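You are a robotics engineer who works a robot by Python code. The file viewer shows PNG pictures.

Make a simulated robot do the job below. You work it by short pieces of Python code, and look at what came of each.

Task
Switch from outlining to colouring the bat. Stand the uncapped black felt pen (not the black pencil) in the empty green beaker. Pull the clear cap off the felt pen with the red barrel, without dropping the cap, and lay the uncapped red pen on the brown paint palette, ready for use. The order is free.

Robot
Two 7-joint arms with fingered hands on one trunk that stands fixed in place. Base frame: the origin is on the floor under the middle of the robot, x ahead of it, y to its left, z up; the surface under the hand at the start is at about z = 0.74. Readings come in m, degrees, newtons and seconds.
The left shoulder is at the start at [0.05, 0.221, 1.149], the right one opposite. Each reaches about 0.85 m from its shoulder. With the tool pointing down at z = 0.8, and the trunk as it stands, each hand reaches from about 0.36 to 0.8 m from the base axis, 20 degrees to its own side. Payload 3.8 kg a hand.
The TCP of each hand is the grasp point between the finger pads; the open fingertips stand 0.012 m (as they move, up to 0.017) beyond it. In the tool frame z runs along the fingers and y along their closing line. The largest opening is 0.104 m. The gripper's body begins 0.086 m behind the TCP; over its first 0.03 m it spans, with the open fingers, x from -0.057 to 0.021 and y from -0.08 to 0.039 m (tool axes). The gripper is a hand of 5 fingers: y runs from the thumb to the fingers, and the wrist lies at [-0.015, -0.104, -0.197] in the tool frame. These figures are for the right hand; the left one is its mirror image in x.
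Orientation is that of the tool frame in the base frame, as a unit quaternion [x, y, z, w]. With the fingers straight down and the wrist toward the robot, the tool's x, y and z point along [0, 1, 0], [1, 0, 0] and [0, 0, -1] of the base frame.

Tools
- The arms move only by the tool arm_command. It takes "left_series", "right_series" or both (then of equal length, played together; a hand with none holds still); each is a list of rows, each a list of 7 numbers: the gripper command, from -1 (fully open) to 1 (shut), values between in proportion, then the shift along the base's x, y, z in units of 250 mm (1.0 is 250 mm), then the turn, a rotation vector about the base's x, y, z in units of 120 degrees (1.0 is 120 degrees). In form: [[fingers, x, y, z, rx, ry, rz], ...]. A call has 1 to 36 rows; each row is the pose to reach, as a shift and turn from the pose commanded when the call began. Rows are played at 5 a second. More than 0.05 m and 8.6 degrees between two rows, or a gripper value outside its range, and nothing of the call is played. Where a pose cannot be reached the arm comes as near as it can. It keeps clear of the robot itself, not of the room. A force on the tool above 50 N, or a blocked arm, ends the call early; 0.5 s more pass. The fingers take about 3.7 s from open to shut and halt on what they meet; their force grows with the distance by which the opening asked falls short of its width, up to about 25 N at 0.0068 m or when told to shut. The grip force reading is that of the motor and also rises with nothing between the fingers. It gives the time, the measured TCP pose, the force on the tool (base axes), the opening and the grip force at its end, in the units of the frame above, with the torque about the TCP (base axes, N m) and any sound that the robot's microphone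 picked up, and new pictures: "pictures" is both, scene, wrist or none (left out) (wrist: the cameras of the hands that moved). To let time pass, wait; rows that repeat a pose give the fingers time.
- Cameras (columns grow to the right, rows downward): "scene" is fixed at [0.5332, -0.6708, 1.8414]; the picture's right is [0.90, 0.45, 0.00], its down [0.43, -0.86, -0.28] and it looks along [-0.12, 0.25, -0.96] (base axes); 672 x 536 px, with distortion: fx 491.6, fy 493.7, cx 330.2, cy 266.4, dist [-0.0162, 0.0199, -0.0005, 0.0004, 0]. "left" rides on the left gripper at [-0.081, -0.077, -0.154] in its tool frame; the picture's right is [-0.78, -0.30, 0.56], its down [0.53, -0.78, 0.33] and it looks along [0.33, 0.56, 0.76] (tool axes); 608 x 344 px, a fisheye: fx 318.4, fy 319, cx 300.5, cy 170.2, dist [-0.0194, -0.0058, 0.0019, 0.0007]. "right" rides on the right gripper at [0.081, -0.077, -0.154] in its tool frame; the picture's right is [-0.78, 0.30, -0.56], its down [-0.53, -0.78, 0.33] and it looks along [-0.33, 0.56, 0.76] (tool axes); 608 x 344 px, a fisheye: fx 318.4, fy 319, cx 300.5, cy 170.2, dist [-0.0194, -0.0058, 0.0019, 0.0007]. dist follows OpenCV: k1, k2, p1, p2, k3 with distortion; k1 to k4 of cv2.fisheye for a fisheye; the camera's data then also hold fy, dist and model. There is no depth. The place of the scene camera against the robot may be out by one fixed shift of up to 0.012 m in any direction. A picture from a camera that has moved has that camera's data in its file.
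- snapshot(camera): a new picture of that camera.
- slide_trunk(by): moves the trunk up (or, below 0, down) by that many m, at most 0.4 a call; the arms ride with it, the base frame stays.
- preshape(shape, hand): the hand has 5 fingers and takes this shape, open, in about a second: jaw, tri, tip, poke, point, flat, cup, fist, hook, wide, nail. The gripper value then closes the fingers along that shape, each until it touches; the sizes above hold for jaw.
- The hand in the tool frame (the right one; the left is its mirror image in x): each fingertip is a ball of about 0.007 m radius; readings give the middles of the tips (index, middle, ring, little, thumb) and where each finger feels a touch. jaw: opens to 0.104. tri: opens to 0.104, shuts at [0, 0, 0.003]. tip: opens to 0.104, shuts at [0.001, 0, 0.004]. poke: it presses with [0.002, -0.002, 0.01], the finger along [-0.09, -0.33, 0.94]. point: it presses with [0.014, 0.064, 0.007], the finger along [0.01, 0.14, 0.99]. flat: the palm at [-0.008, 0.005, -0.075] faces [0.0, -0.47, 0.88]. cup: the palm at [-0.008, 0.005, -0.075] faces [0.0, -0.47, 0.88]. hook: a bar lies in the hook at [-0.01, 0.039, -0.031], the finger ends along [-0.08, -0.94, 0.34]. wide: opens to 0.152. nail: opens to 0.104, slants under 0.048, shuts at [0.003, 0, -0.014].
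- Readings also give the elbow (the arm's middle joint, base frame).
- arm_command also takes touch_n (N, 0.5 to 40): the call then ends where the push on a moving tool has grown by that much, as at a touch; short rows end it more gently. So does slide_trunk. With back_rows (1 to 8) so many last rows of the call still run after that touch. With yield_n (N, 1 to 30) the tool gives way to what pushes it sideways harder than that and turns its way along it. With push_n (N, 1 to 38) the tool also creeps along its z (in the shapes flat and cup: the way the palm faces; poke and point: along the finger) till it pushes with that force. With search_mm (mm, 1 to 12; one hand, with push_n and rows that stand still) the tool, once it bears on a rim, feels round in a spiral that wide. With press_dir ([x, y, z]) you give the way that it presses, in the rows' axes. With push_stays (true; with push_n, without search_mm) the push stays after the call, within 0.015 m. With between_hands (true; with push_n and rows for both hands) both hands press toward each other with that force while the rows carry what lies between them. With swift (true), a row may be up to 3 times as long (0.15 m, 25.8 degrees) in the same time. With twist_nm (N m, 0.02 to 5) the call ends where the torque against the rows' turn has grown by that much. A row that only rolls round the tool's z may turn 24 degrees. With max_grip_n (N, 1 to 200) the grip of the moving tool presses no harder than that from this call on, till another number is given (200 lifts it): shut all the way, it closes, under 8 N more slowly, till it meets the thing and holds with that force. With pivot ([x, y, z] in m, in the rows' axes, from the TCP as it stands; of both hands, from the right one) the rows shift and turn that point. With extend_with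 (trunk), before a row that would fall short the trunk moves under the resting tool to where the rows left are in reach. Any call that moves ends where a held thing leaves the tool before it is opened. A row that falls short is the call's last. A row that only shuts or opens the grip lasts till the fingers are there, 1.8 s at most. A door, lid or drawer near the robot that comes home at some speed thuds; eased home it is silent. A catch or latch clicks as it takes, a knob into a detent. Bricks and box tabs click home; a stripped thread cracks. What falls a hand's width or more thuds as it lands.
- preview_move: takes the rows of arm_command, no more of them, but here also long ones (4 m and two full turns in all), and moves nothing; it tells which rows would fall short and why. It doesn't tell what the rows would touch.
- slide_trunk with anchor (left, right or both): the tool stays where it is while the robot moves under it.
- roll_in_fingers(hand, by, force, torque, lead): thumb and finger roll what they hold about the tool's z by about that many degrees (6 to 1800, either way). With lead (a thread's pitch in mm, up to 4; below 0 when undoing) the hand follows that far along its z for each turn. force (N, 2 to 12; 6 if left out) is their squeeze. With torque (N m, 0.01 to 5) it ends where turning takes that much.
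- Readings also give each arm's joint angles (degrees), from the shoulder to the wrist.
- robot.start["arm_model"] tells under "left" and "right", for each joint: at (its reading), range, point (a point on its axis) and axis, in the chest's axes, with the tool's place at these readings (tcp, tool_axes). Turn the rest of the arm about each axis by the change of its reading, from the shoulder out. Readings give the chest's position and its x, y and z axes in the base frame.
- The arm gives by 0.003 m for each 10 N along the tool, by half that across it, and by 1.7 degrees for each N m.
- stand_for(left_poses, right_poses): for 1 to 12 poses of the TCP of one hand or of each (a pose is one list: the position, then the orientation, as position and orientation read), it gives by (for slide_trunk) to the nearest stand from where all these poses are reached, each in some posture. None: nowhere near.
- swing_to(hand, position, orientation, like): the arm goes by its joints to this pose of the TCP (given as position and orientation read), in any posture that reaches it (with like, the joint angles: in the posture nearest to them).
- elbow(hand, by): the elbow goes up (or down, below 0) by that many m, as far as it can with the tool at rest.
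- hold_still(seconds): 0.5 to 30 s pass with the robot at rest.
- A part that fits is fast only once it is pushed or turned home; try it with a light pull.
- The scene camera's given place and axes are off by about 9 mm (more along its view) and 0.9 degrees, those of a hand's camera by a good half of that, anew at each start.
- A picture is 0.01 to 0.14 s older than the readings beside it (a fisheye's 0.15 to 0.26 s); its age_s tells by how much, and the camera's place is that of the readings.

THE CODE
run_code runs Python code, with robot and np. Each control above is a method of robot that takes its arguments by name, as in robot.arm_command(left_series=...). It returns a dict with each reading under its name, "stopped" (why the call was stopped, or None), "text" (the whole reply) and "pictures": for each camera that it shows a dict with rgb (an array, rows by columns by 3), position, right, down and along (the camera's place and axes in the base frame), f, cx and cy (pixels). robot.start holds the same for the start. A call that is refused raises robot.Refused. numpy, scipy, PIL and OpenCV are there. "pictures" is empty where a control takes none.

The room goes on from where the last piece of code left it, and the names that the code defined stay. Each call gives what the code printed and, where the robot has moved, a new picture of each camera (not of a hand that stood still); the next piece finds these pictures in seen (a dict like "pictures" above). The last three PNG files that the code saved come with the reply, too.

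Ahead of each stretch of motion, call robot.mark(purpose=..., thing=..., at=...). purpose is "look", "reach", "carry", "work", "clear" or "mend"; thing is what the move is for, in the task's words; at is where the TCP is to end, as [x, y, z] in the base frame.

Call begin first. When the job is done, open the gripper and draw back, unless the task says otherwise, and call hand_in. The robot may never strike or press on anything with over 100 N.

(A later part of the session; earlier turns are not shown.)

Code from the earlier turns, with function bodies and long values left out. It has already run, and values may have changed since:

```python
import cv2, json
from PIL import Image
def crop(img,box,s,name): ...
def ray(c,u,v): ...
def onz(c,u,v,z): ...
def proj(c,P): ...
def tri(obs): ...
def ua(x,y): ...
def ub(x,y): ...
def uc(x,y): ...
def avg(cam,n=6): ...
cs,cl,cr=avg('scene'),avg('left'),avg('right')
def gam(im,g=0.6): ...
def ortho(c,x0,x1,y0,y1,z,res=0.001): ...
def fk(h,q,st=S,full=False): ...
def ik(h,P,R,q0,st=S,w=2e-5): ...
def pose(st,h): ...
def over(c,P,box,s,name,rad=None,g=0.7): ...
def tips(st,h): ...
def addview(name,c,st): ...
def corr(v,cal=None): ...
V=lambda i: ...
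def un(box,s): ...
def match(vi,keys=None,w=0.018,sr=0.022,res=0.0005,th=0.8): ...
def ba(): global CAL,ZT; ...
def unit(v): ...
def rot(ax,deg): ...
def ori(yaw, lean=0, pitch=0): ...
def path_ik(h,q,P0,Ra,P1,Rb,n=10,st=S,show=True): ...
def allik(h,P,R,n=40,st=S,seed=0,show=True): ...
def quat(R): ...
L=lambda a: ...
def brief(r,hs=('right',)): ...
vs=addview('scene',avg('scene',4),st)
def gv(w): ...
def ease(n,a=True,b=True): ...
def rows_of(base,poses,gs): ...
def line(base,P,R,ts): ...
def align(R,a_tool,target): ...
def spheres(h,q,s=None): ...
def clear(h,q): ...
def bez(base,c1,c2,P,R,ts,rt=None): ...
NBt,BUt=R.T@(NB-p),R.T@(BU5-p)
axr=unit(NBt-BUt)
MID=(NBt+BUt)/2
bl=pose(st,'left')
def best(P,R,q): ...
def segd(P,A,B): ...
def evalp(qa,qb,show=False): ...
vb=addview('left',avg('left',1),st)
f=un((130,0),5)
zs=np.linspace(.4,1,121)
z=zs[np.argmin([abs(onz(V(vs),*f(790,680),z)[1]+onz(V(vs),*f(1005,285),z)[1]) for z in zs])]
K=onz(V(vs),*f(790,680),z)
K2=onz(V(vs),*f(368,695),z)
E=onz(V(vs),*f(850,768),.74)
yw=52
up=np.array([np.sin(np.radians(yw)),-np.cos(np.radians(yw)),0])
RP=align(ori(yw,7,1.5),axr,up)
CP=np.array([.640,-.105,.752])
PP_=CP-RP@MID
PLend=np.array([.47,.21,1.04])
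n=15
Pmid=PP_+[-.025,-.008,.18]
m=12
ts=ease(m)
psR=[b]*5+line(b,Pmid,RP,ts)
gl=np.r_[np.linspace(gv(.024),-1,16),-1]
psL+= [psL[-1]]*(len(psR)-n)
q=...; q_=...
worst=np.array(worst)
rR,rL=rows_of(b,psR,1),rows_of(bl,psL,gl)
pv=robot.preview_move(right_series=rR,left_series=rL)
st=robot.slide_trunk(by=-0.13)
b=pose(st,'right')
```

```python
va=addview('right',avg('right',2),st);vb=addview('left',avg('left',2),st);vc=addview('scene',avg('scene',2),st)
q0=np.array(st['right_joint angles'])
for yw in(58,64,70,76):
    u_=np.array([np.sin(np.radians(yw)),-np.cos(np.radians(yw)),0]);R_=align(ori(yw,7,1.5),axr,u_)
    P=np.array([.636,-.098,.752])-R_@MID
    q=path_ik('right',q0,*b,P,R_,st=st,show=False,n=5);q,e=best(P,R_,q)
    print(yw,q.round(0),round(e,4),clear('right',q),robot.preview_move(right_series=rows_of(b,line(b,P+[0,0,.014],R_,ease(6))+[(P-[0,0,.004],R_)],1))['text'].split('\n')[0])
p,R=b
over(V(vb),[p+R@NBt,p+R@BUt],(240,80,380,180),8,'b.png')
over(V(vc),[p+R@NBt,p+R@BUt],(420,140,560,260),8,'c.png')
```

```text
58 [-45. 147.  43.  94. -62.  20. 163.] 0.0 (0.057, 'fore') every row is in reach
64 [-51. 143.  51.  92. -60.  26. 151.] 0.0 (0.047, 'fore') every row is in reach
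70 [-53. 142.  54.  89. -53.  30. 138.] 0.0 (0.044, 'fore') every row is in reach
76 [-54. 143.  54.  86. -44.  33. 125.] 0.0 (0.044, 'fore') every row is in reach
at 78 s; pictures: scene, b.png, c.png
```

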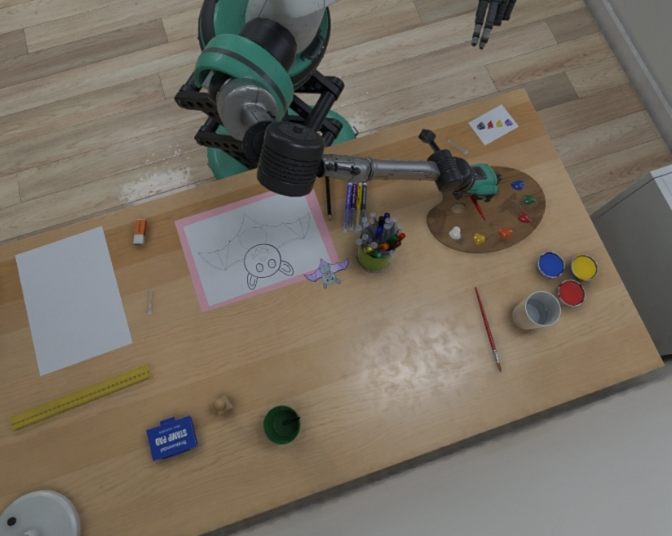

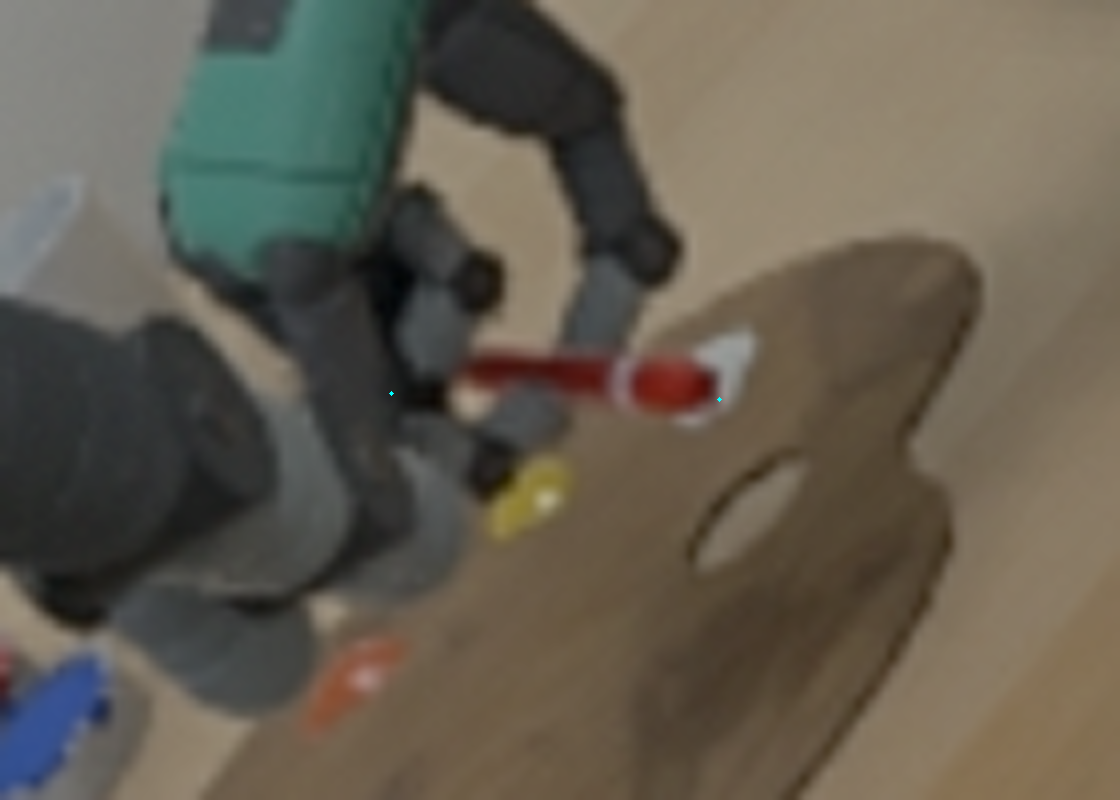

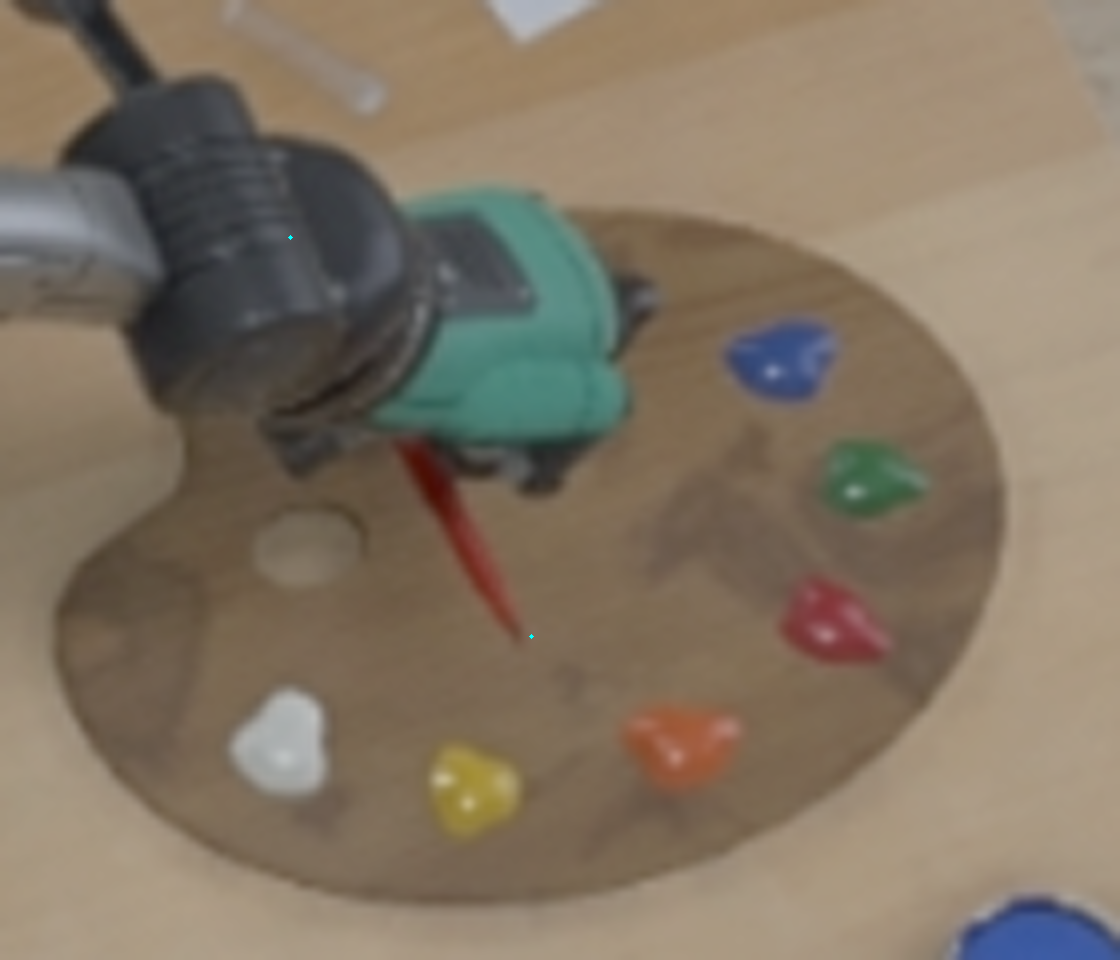

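```python
yw=66;up=np.array([np.sin(np.radians(yw)),-np.cos(np.radians(yw)),0]);RP=align(ori(yw,7,1.5),axr,up)
CP=np.array([.634,-.095,.752]);PP_=CP-RP@MID
robot.mark(purpose='carry',thing='uncapped red pen onto the brown paint palette',at=L(PP_))
st=robot.arm_command(right_series=rows_of(b,line(b,PP_+[0,0,.013],RP,ease(7)),1));print(st['stopped'],st['right_position'],PP_)
assert not st['stopped']
b=pose(st,'right')
st=robot.arm_command(right_series=rows_of(b,line(b,np.r_[b[0][:2],PP_[2]-.005],b[1],[.2,.4,.52,.62,.72,.82,.91,1]),1),touch_n=2);brief(st)
crop(gam(avg('right',2)['rgb']),(160,100,400,320),4.5,'a.png')
crop(gam(avg('left',2)['rgb']),(230,110,370,240),7,'b.png')
```

```text
None [0.6293, -0.089, 0.7466] [ 0.6288 -0.0912  0.7381]
t 81.4 stopped stopped in row 8 (right hand): the force on the tool changed by as much as was asked; the commanded pose now lies on the row's line, as far along as the tool got
   right_position: [0.6289, -0.0903, 0.7382]
   right_orientation: [0.225, 0.973, 0.0, 0.06]
   right_contact_force: [-0.8, 0.8, 1.6]
   right_ft_torque: [-0.02, 0.01, -0.02]
   right_gripper_width: 0.0052
   right_finger_force: 9.0
   right_shape: nail
   right_fingertips: [[0.0037, 0.0076, -0.0139], [-0.0077, -0.001, -0.0588], [-0.0262, -0.0035, -0.0654], [-0.0371, -0.0065, -0.0707], [0.0025, -0.012, -0.0152]]
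   right_touch: [[0.0041, 0.0041, -0.0137], -, -, -, [0.0022, -0.0062, -0.0153]]
   right_joint angles: [-49.6, 144.4, 49.1, 91.0, -54.6, 25.4, 145.5]
   right_elbow: [0.3404, -0.3715, 1.0747]
   right joints allow a turn about the tool's z of: [0.0, -30.0]
   chest position: [0.0645, -0.0005, 1.0124]
   stopped in row 8 (right hand): the force on the tool changed by as much as was asked; the commanded pose now lies on the row's line, as far along as the tool got
at 81 s; pictures: scene, right, a.png, b.png
```

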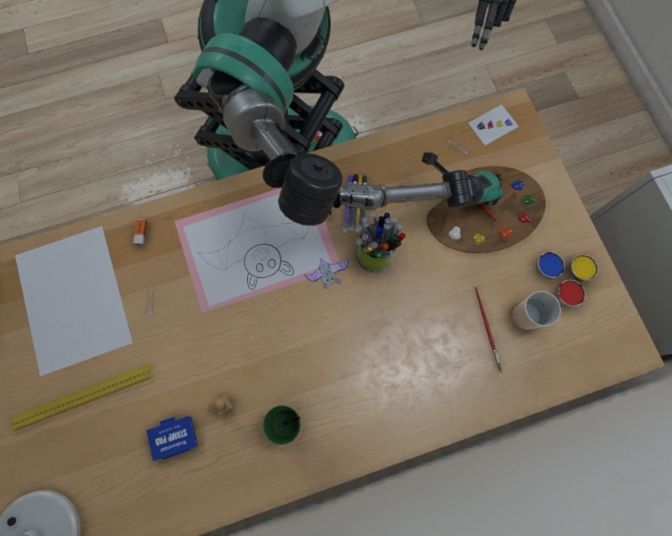

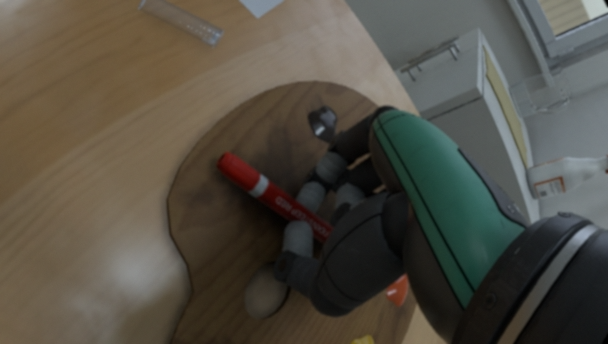

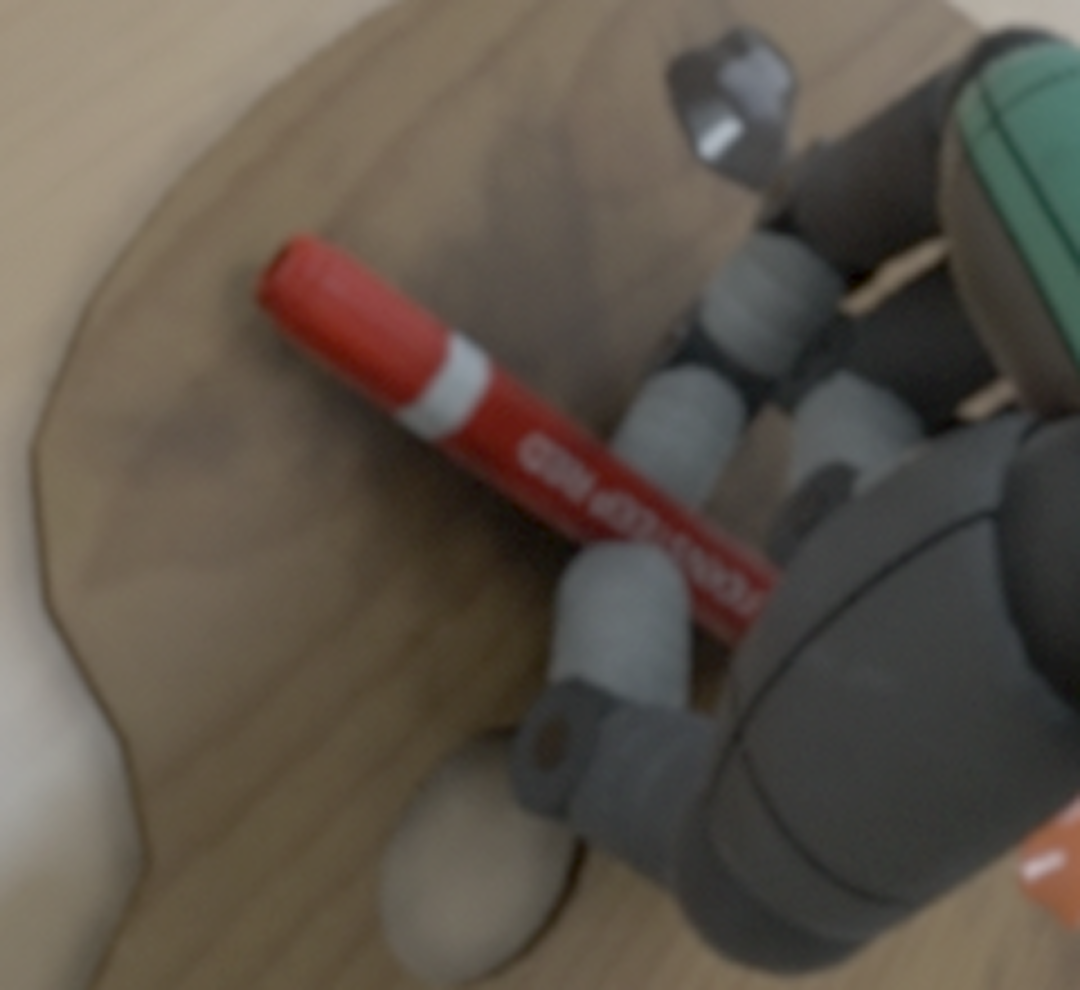

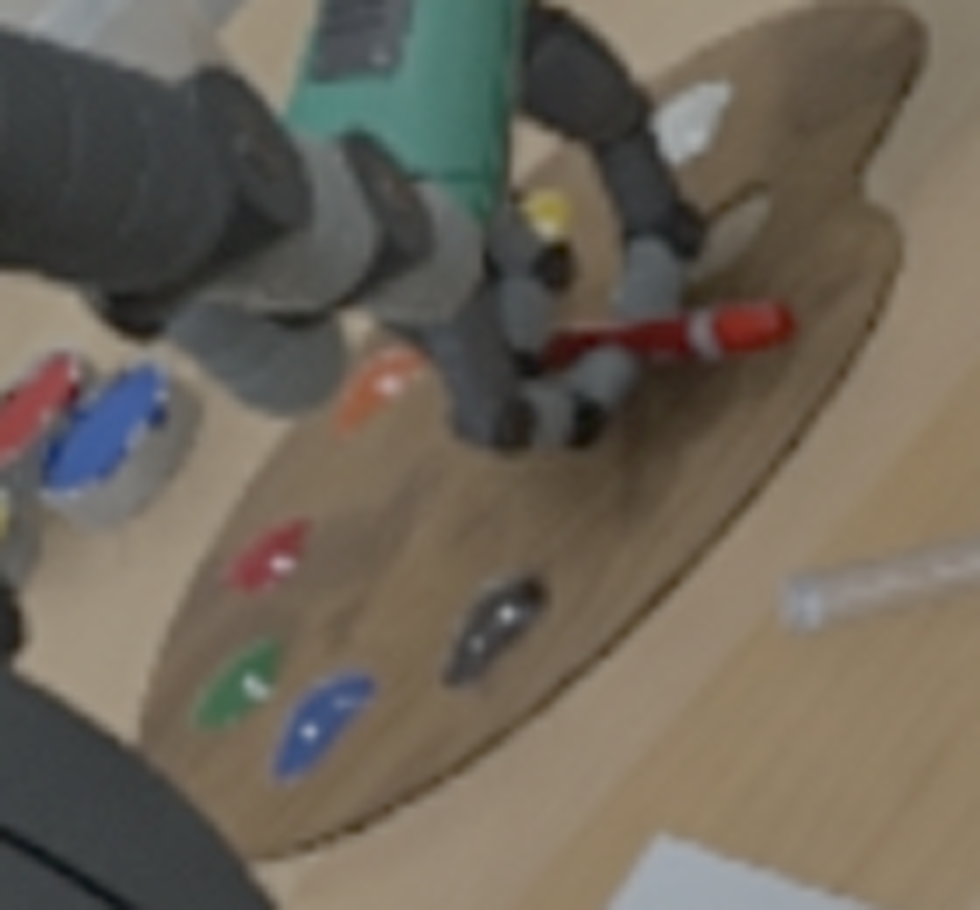

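```python
PRend=np.array([.56,-.10,.90])
robot.mark(purpose='clear',thing='uncapped red pen on the palette',at=L(PRend))
st=robot.arm_command(right_series=[[gv(w),0,0,z/.25,0,0,0] for w,z in((.013,0),(.013,.0004),(.017,.0008),(.021,.001),(.023,.001))]);brief(st)
crop(gam(avg('right',2)['rgb']),(160,100,400,320),4.5,'a.png')
b=pose(st,'right');n=12;ts=ease(n)**1.25
ps=bez(b,b[0]+[0,0,.08],PRend+[.04,0,-.04],PRend,ori(72,7,8),ts,ts**1.6)
rows=rows_of(b,ps,np.r_[[gv(.023)]*3,np.linspace(gv(.03),-1,n-3)])
print(robot.preview_move(right_series=rows)['text'])
```

```text
t 83.7 stopped None
   right_position: [0.6288, -0.0905, 0.7387]
   right_orientation: [0.223, 0.973, 0.0, 0.061]
   right_contact_force: [0.7, 0.7, 0.4]
   right_ft_torque: [-0.01, -0.01, 0.01]
   right_gripper_width: 0.0235
   right_finger_force: 0.0
   right_shape: nail
   right_fingertips: [[0.0028, 0.0184, -0.0137], [-0.0077, -0.0034, -0.048], [-0.0254, -0.0069, -0.0567], [-0.037, -0.008, -0.0619], [0.0033, -0.02, -0.0151]]
   right_joint angles: [-49.4, 144.4, 49.0, 91.1, -54.6, 25.4, 145.6]
   right_elbow: [0.3403, -0.3733, 1.0743]
   right joints allow a turn about the tool's z of: [0.0, -30.0]
   chest position: [0.0647, -0.0004, 1.0124]
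every row is in reach
right fingertips at the last pose, as now bent (base frame): [[0.561, -0.083, 0.916], [0.559, -0.109, 0.948], [0.572, -0.12, 0.958], [0.583, -0.125, 0.964], [0.549, -0.119, 0.911]]
at 84 s; pictures: scene, right, a.png
```

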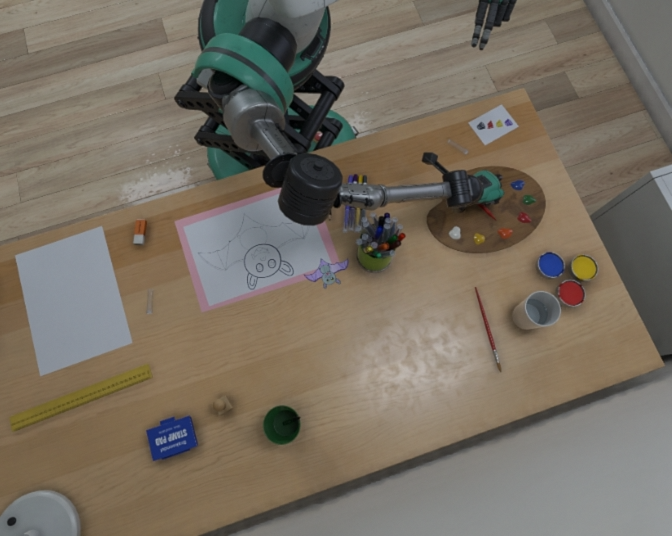

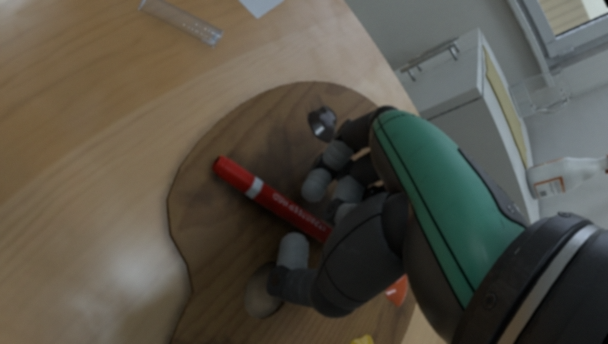

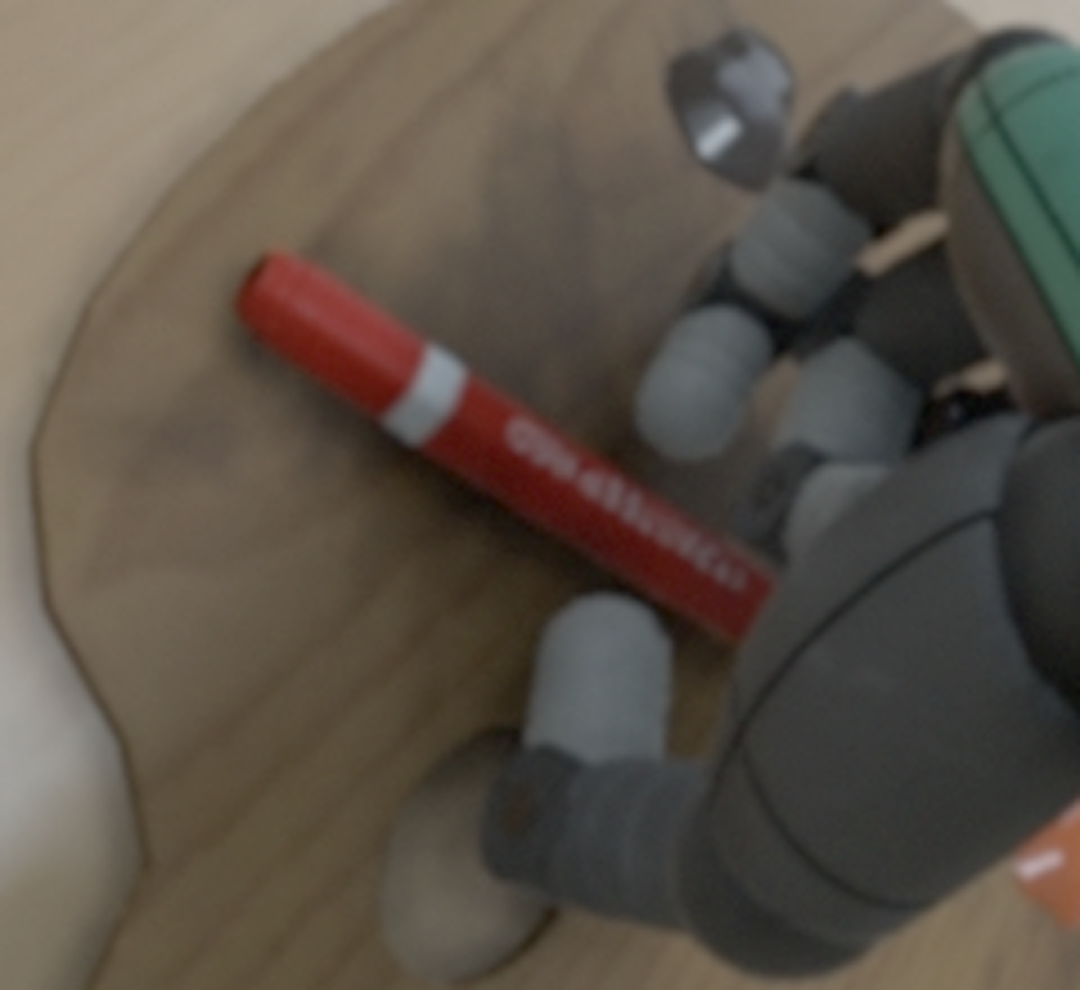

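```python
st=robot.arm_command(right_series=rows);brief(st,('left','right'))
c1=avg('scene',4)
crop(c1['rgb'],(0,0,672,536),2,'a.png')
d=np.abs(c1['rgb'].astype(float)*cs['rgb'].mean()/c1['rgb'].mean()-cs['rgb'].astype(float)).max(2)
Image.fromarray(cv2.resize(np.clip(d*4,0,255).astype(np.uint8),None,fx=2,fy=2)).save('b.png')
crop(gam(avg('left',2)['rgb']),(200,0,500,280),4,'c.png')
```

```text
t 86.6 stopped None
   left_position: [0.4696, 0.2088, 0.9099]
   left_orientation: [0.968, 0.128, 0.029, 0.215]
   left_contact_force: [0.0, 0.1, 0.0]
   left_ft_torque: [-0.01, 0.0, 0.01]
   left_gripper_width: 0.0986
   left_finger_force: 0.1
   left_shape: tri
   left_fingertips: [[-0.0096, 0.0577, 0.0032], [0.0081, 0.0593, 0.004], [0.0256, -0.0065, -0.055], [0.0371, -0.0083, -0.0621], [-0.0006, -0.0589, 0.0019]]
   left_joint angles: [37.4, 85.1, -8.3, 117.1, 138.5, -59.7, -55.8]
   left_elbow: [0.1389, 0.5098, 0.98]
   right_position: [0.5597, -0.0986, 0.8968]
   right_orientation: [0.161, 0.983, 0.058, 0.072]
   right_contact_force: [-0.1, -0.4, 0.2]
   right_ft_torque: [0.04, 0.0, -0.01]
   right_gripper_width: 0.0904
   right_finger_force: 0.1
   right_shape: nail
   right_fingertips: [[0.0005, 0.0581, 0.0025], [-0.0077, -0.0034, -0.048], [-0.0254, -0.0071, -0.0554], [-0.037, -0.008, -0.0619], [0.0008, -0.0572, 0.0021]]
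   right_joint angles: [-31.5, 127.3, 55.9, 107.6, -49.2, 40.1, 142.5]
   right_elbow: [0.2671, -0.4387, 1.1122]
   right joints allow a turn about the tool's z of: [20.0, -70.0]
   chest position: [0.0648, -0.0004, 1.0121]
at 91 s; pictures: scene, right, a.png, b.png, c.png
```

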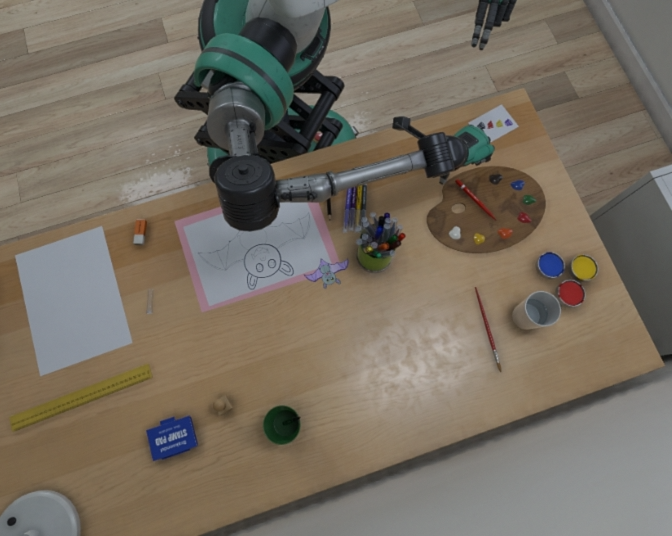

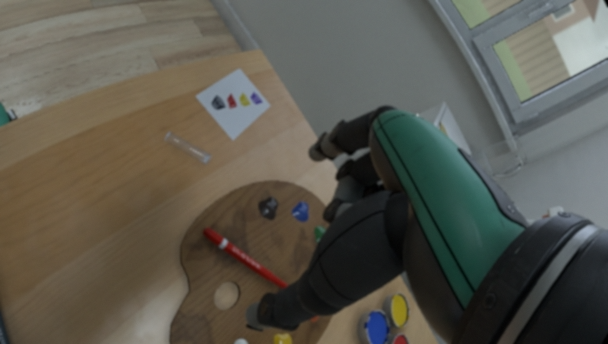

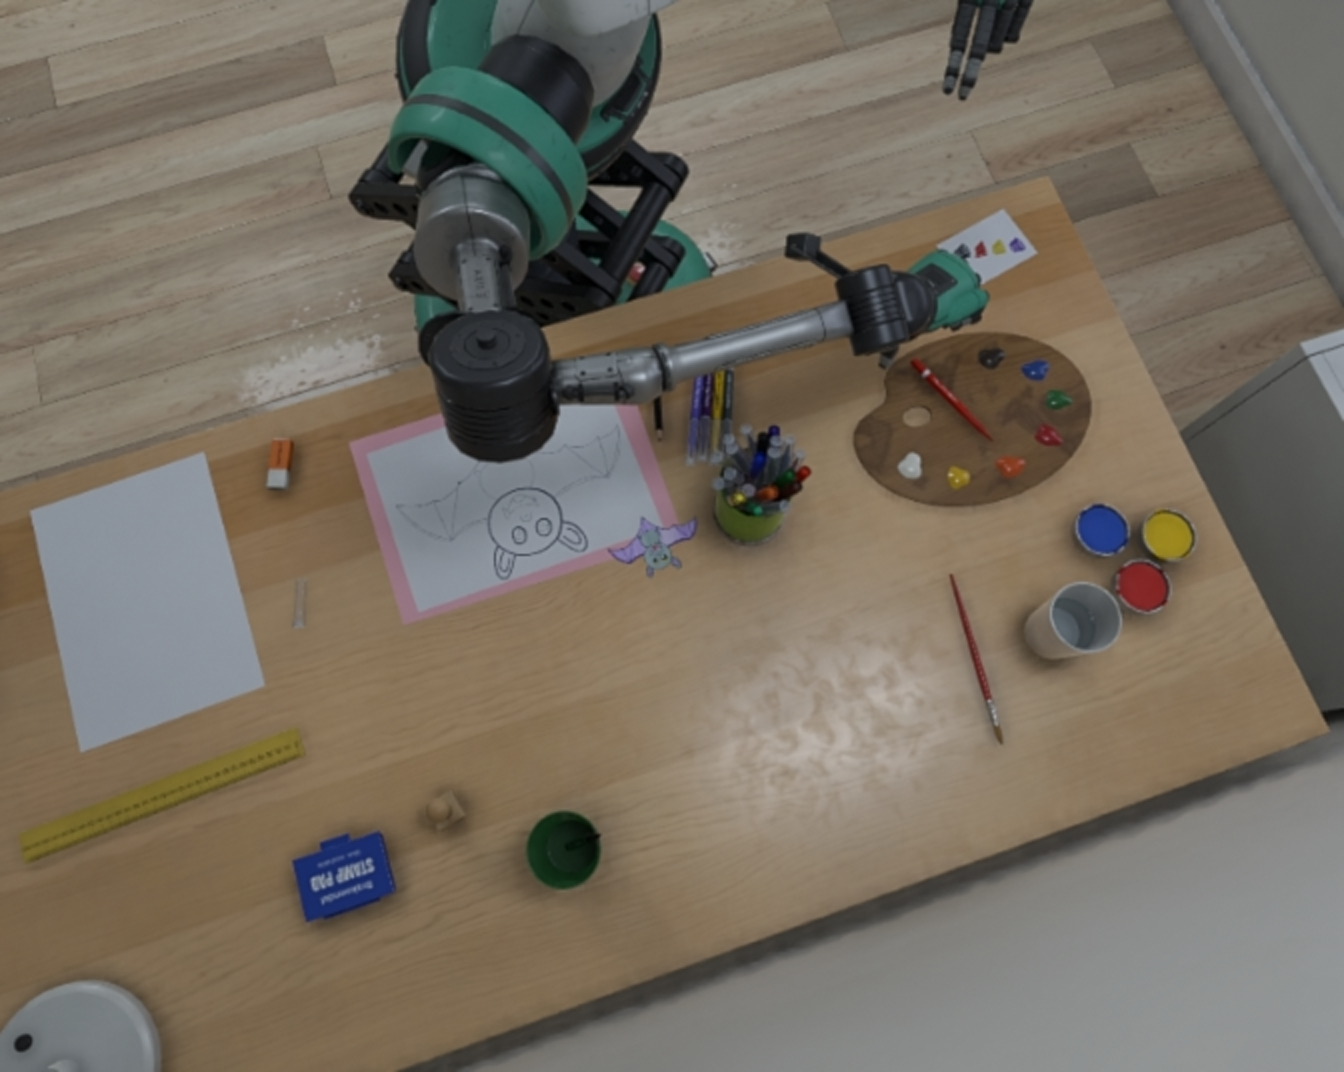

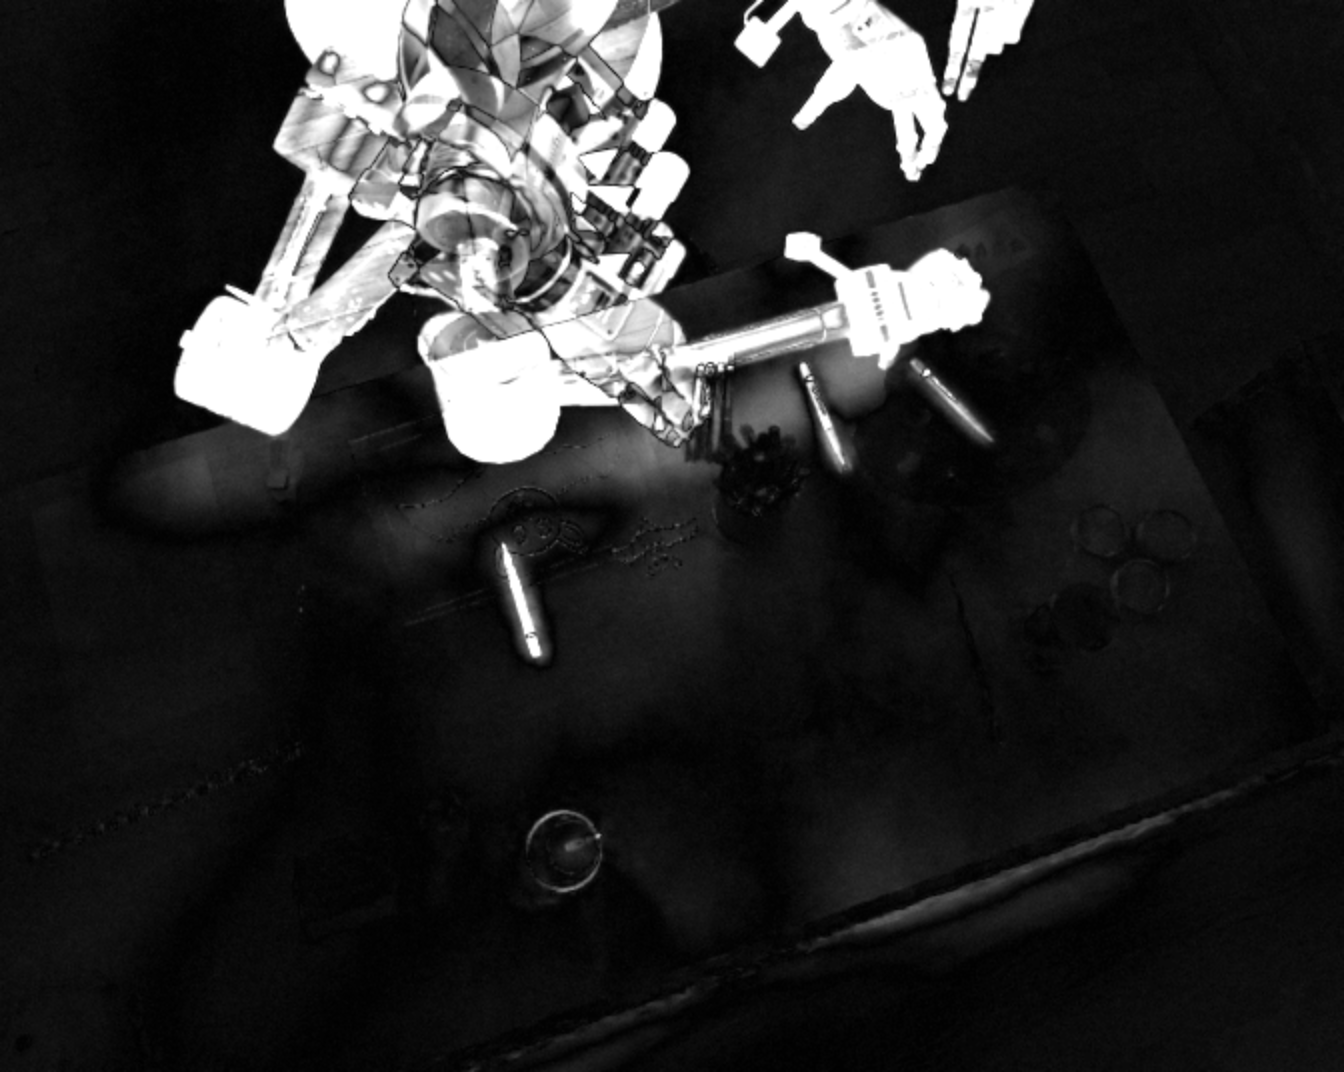

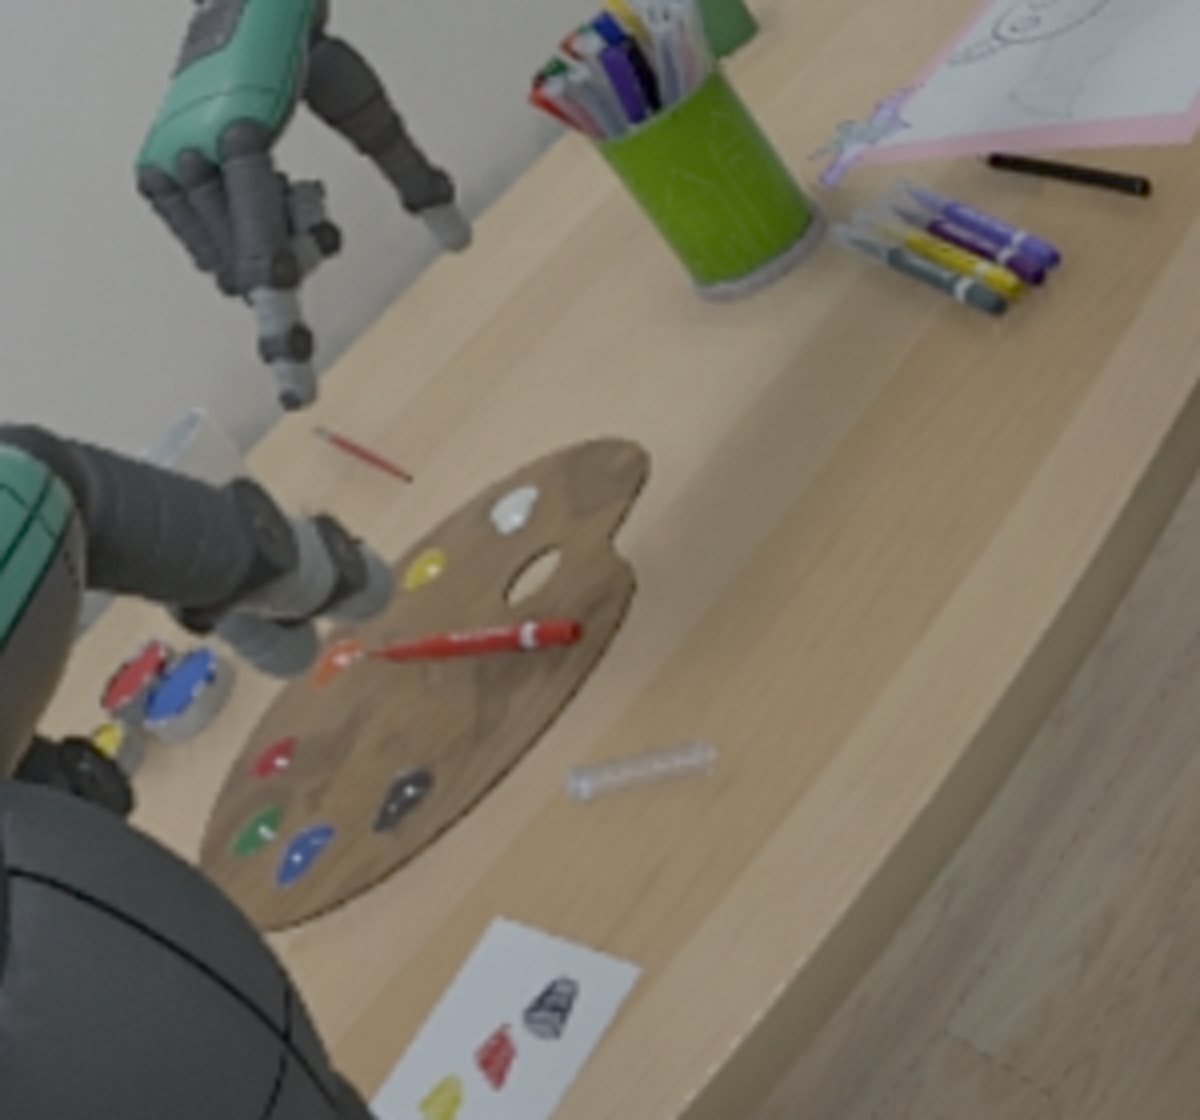

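Request:
hand_in()

```text
Handed in.
```

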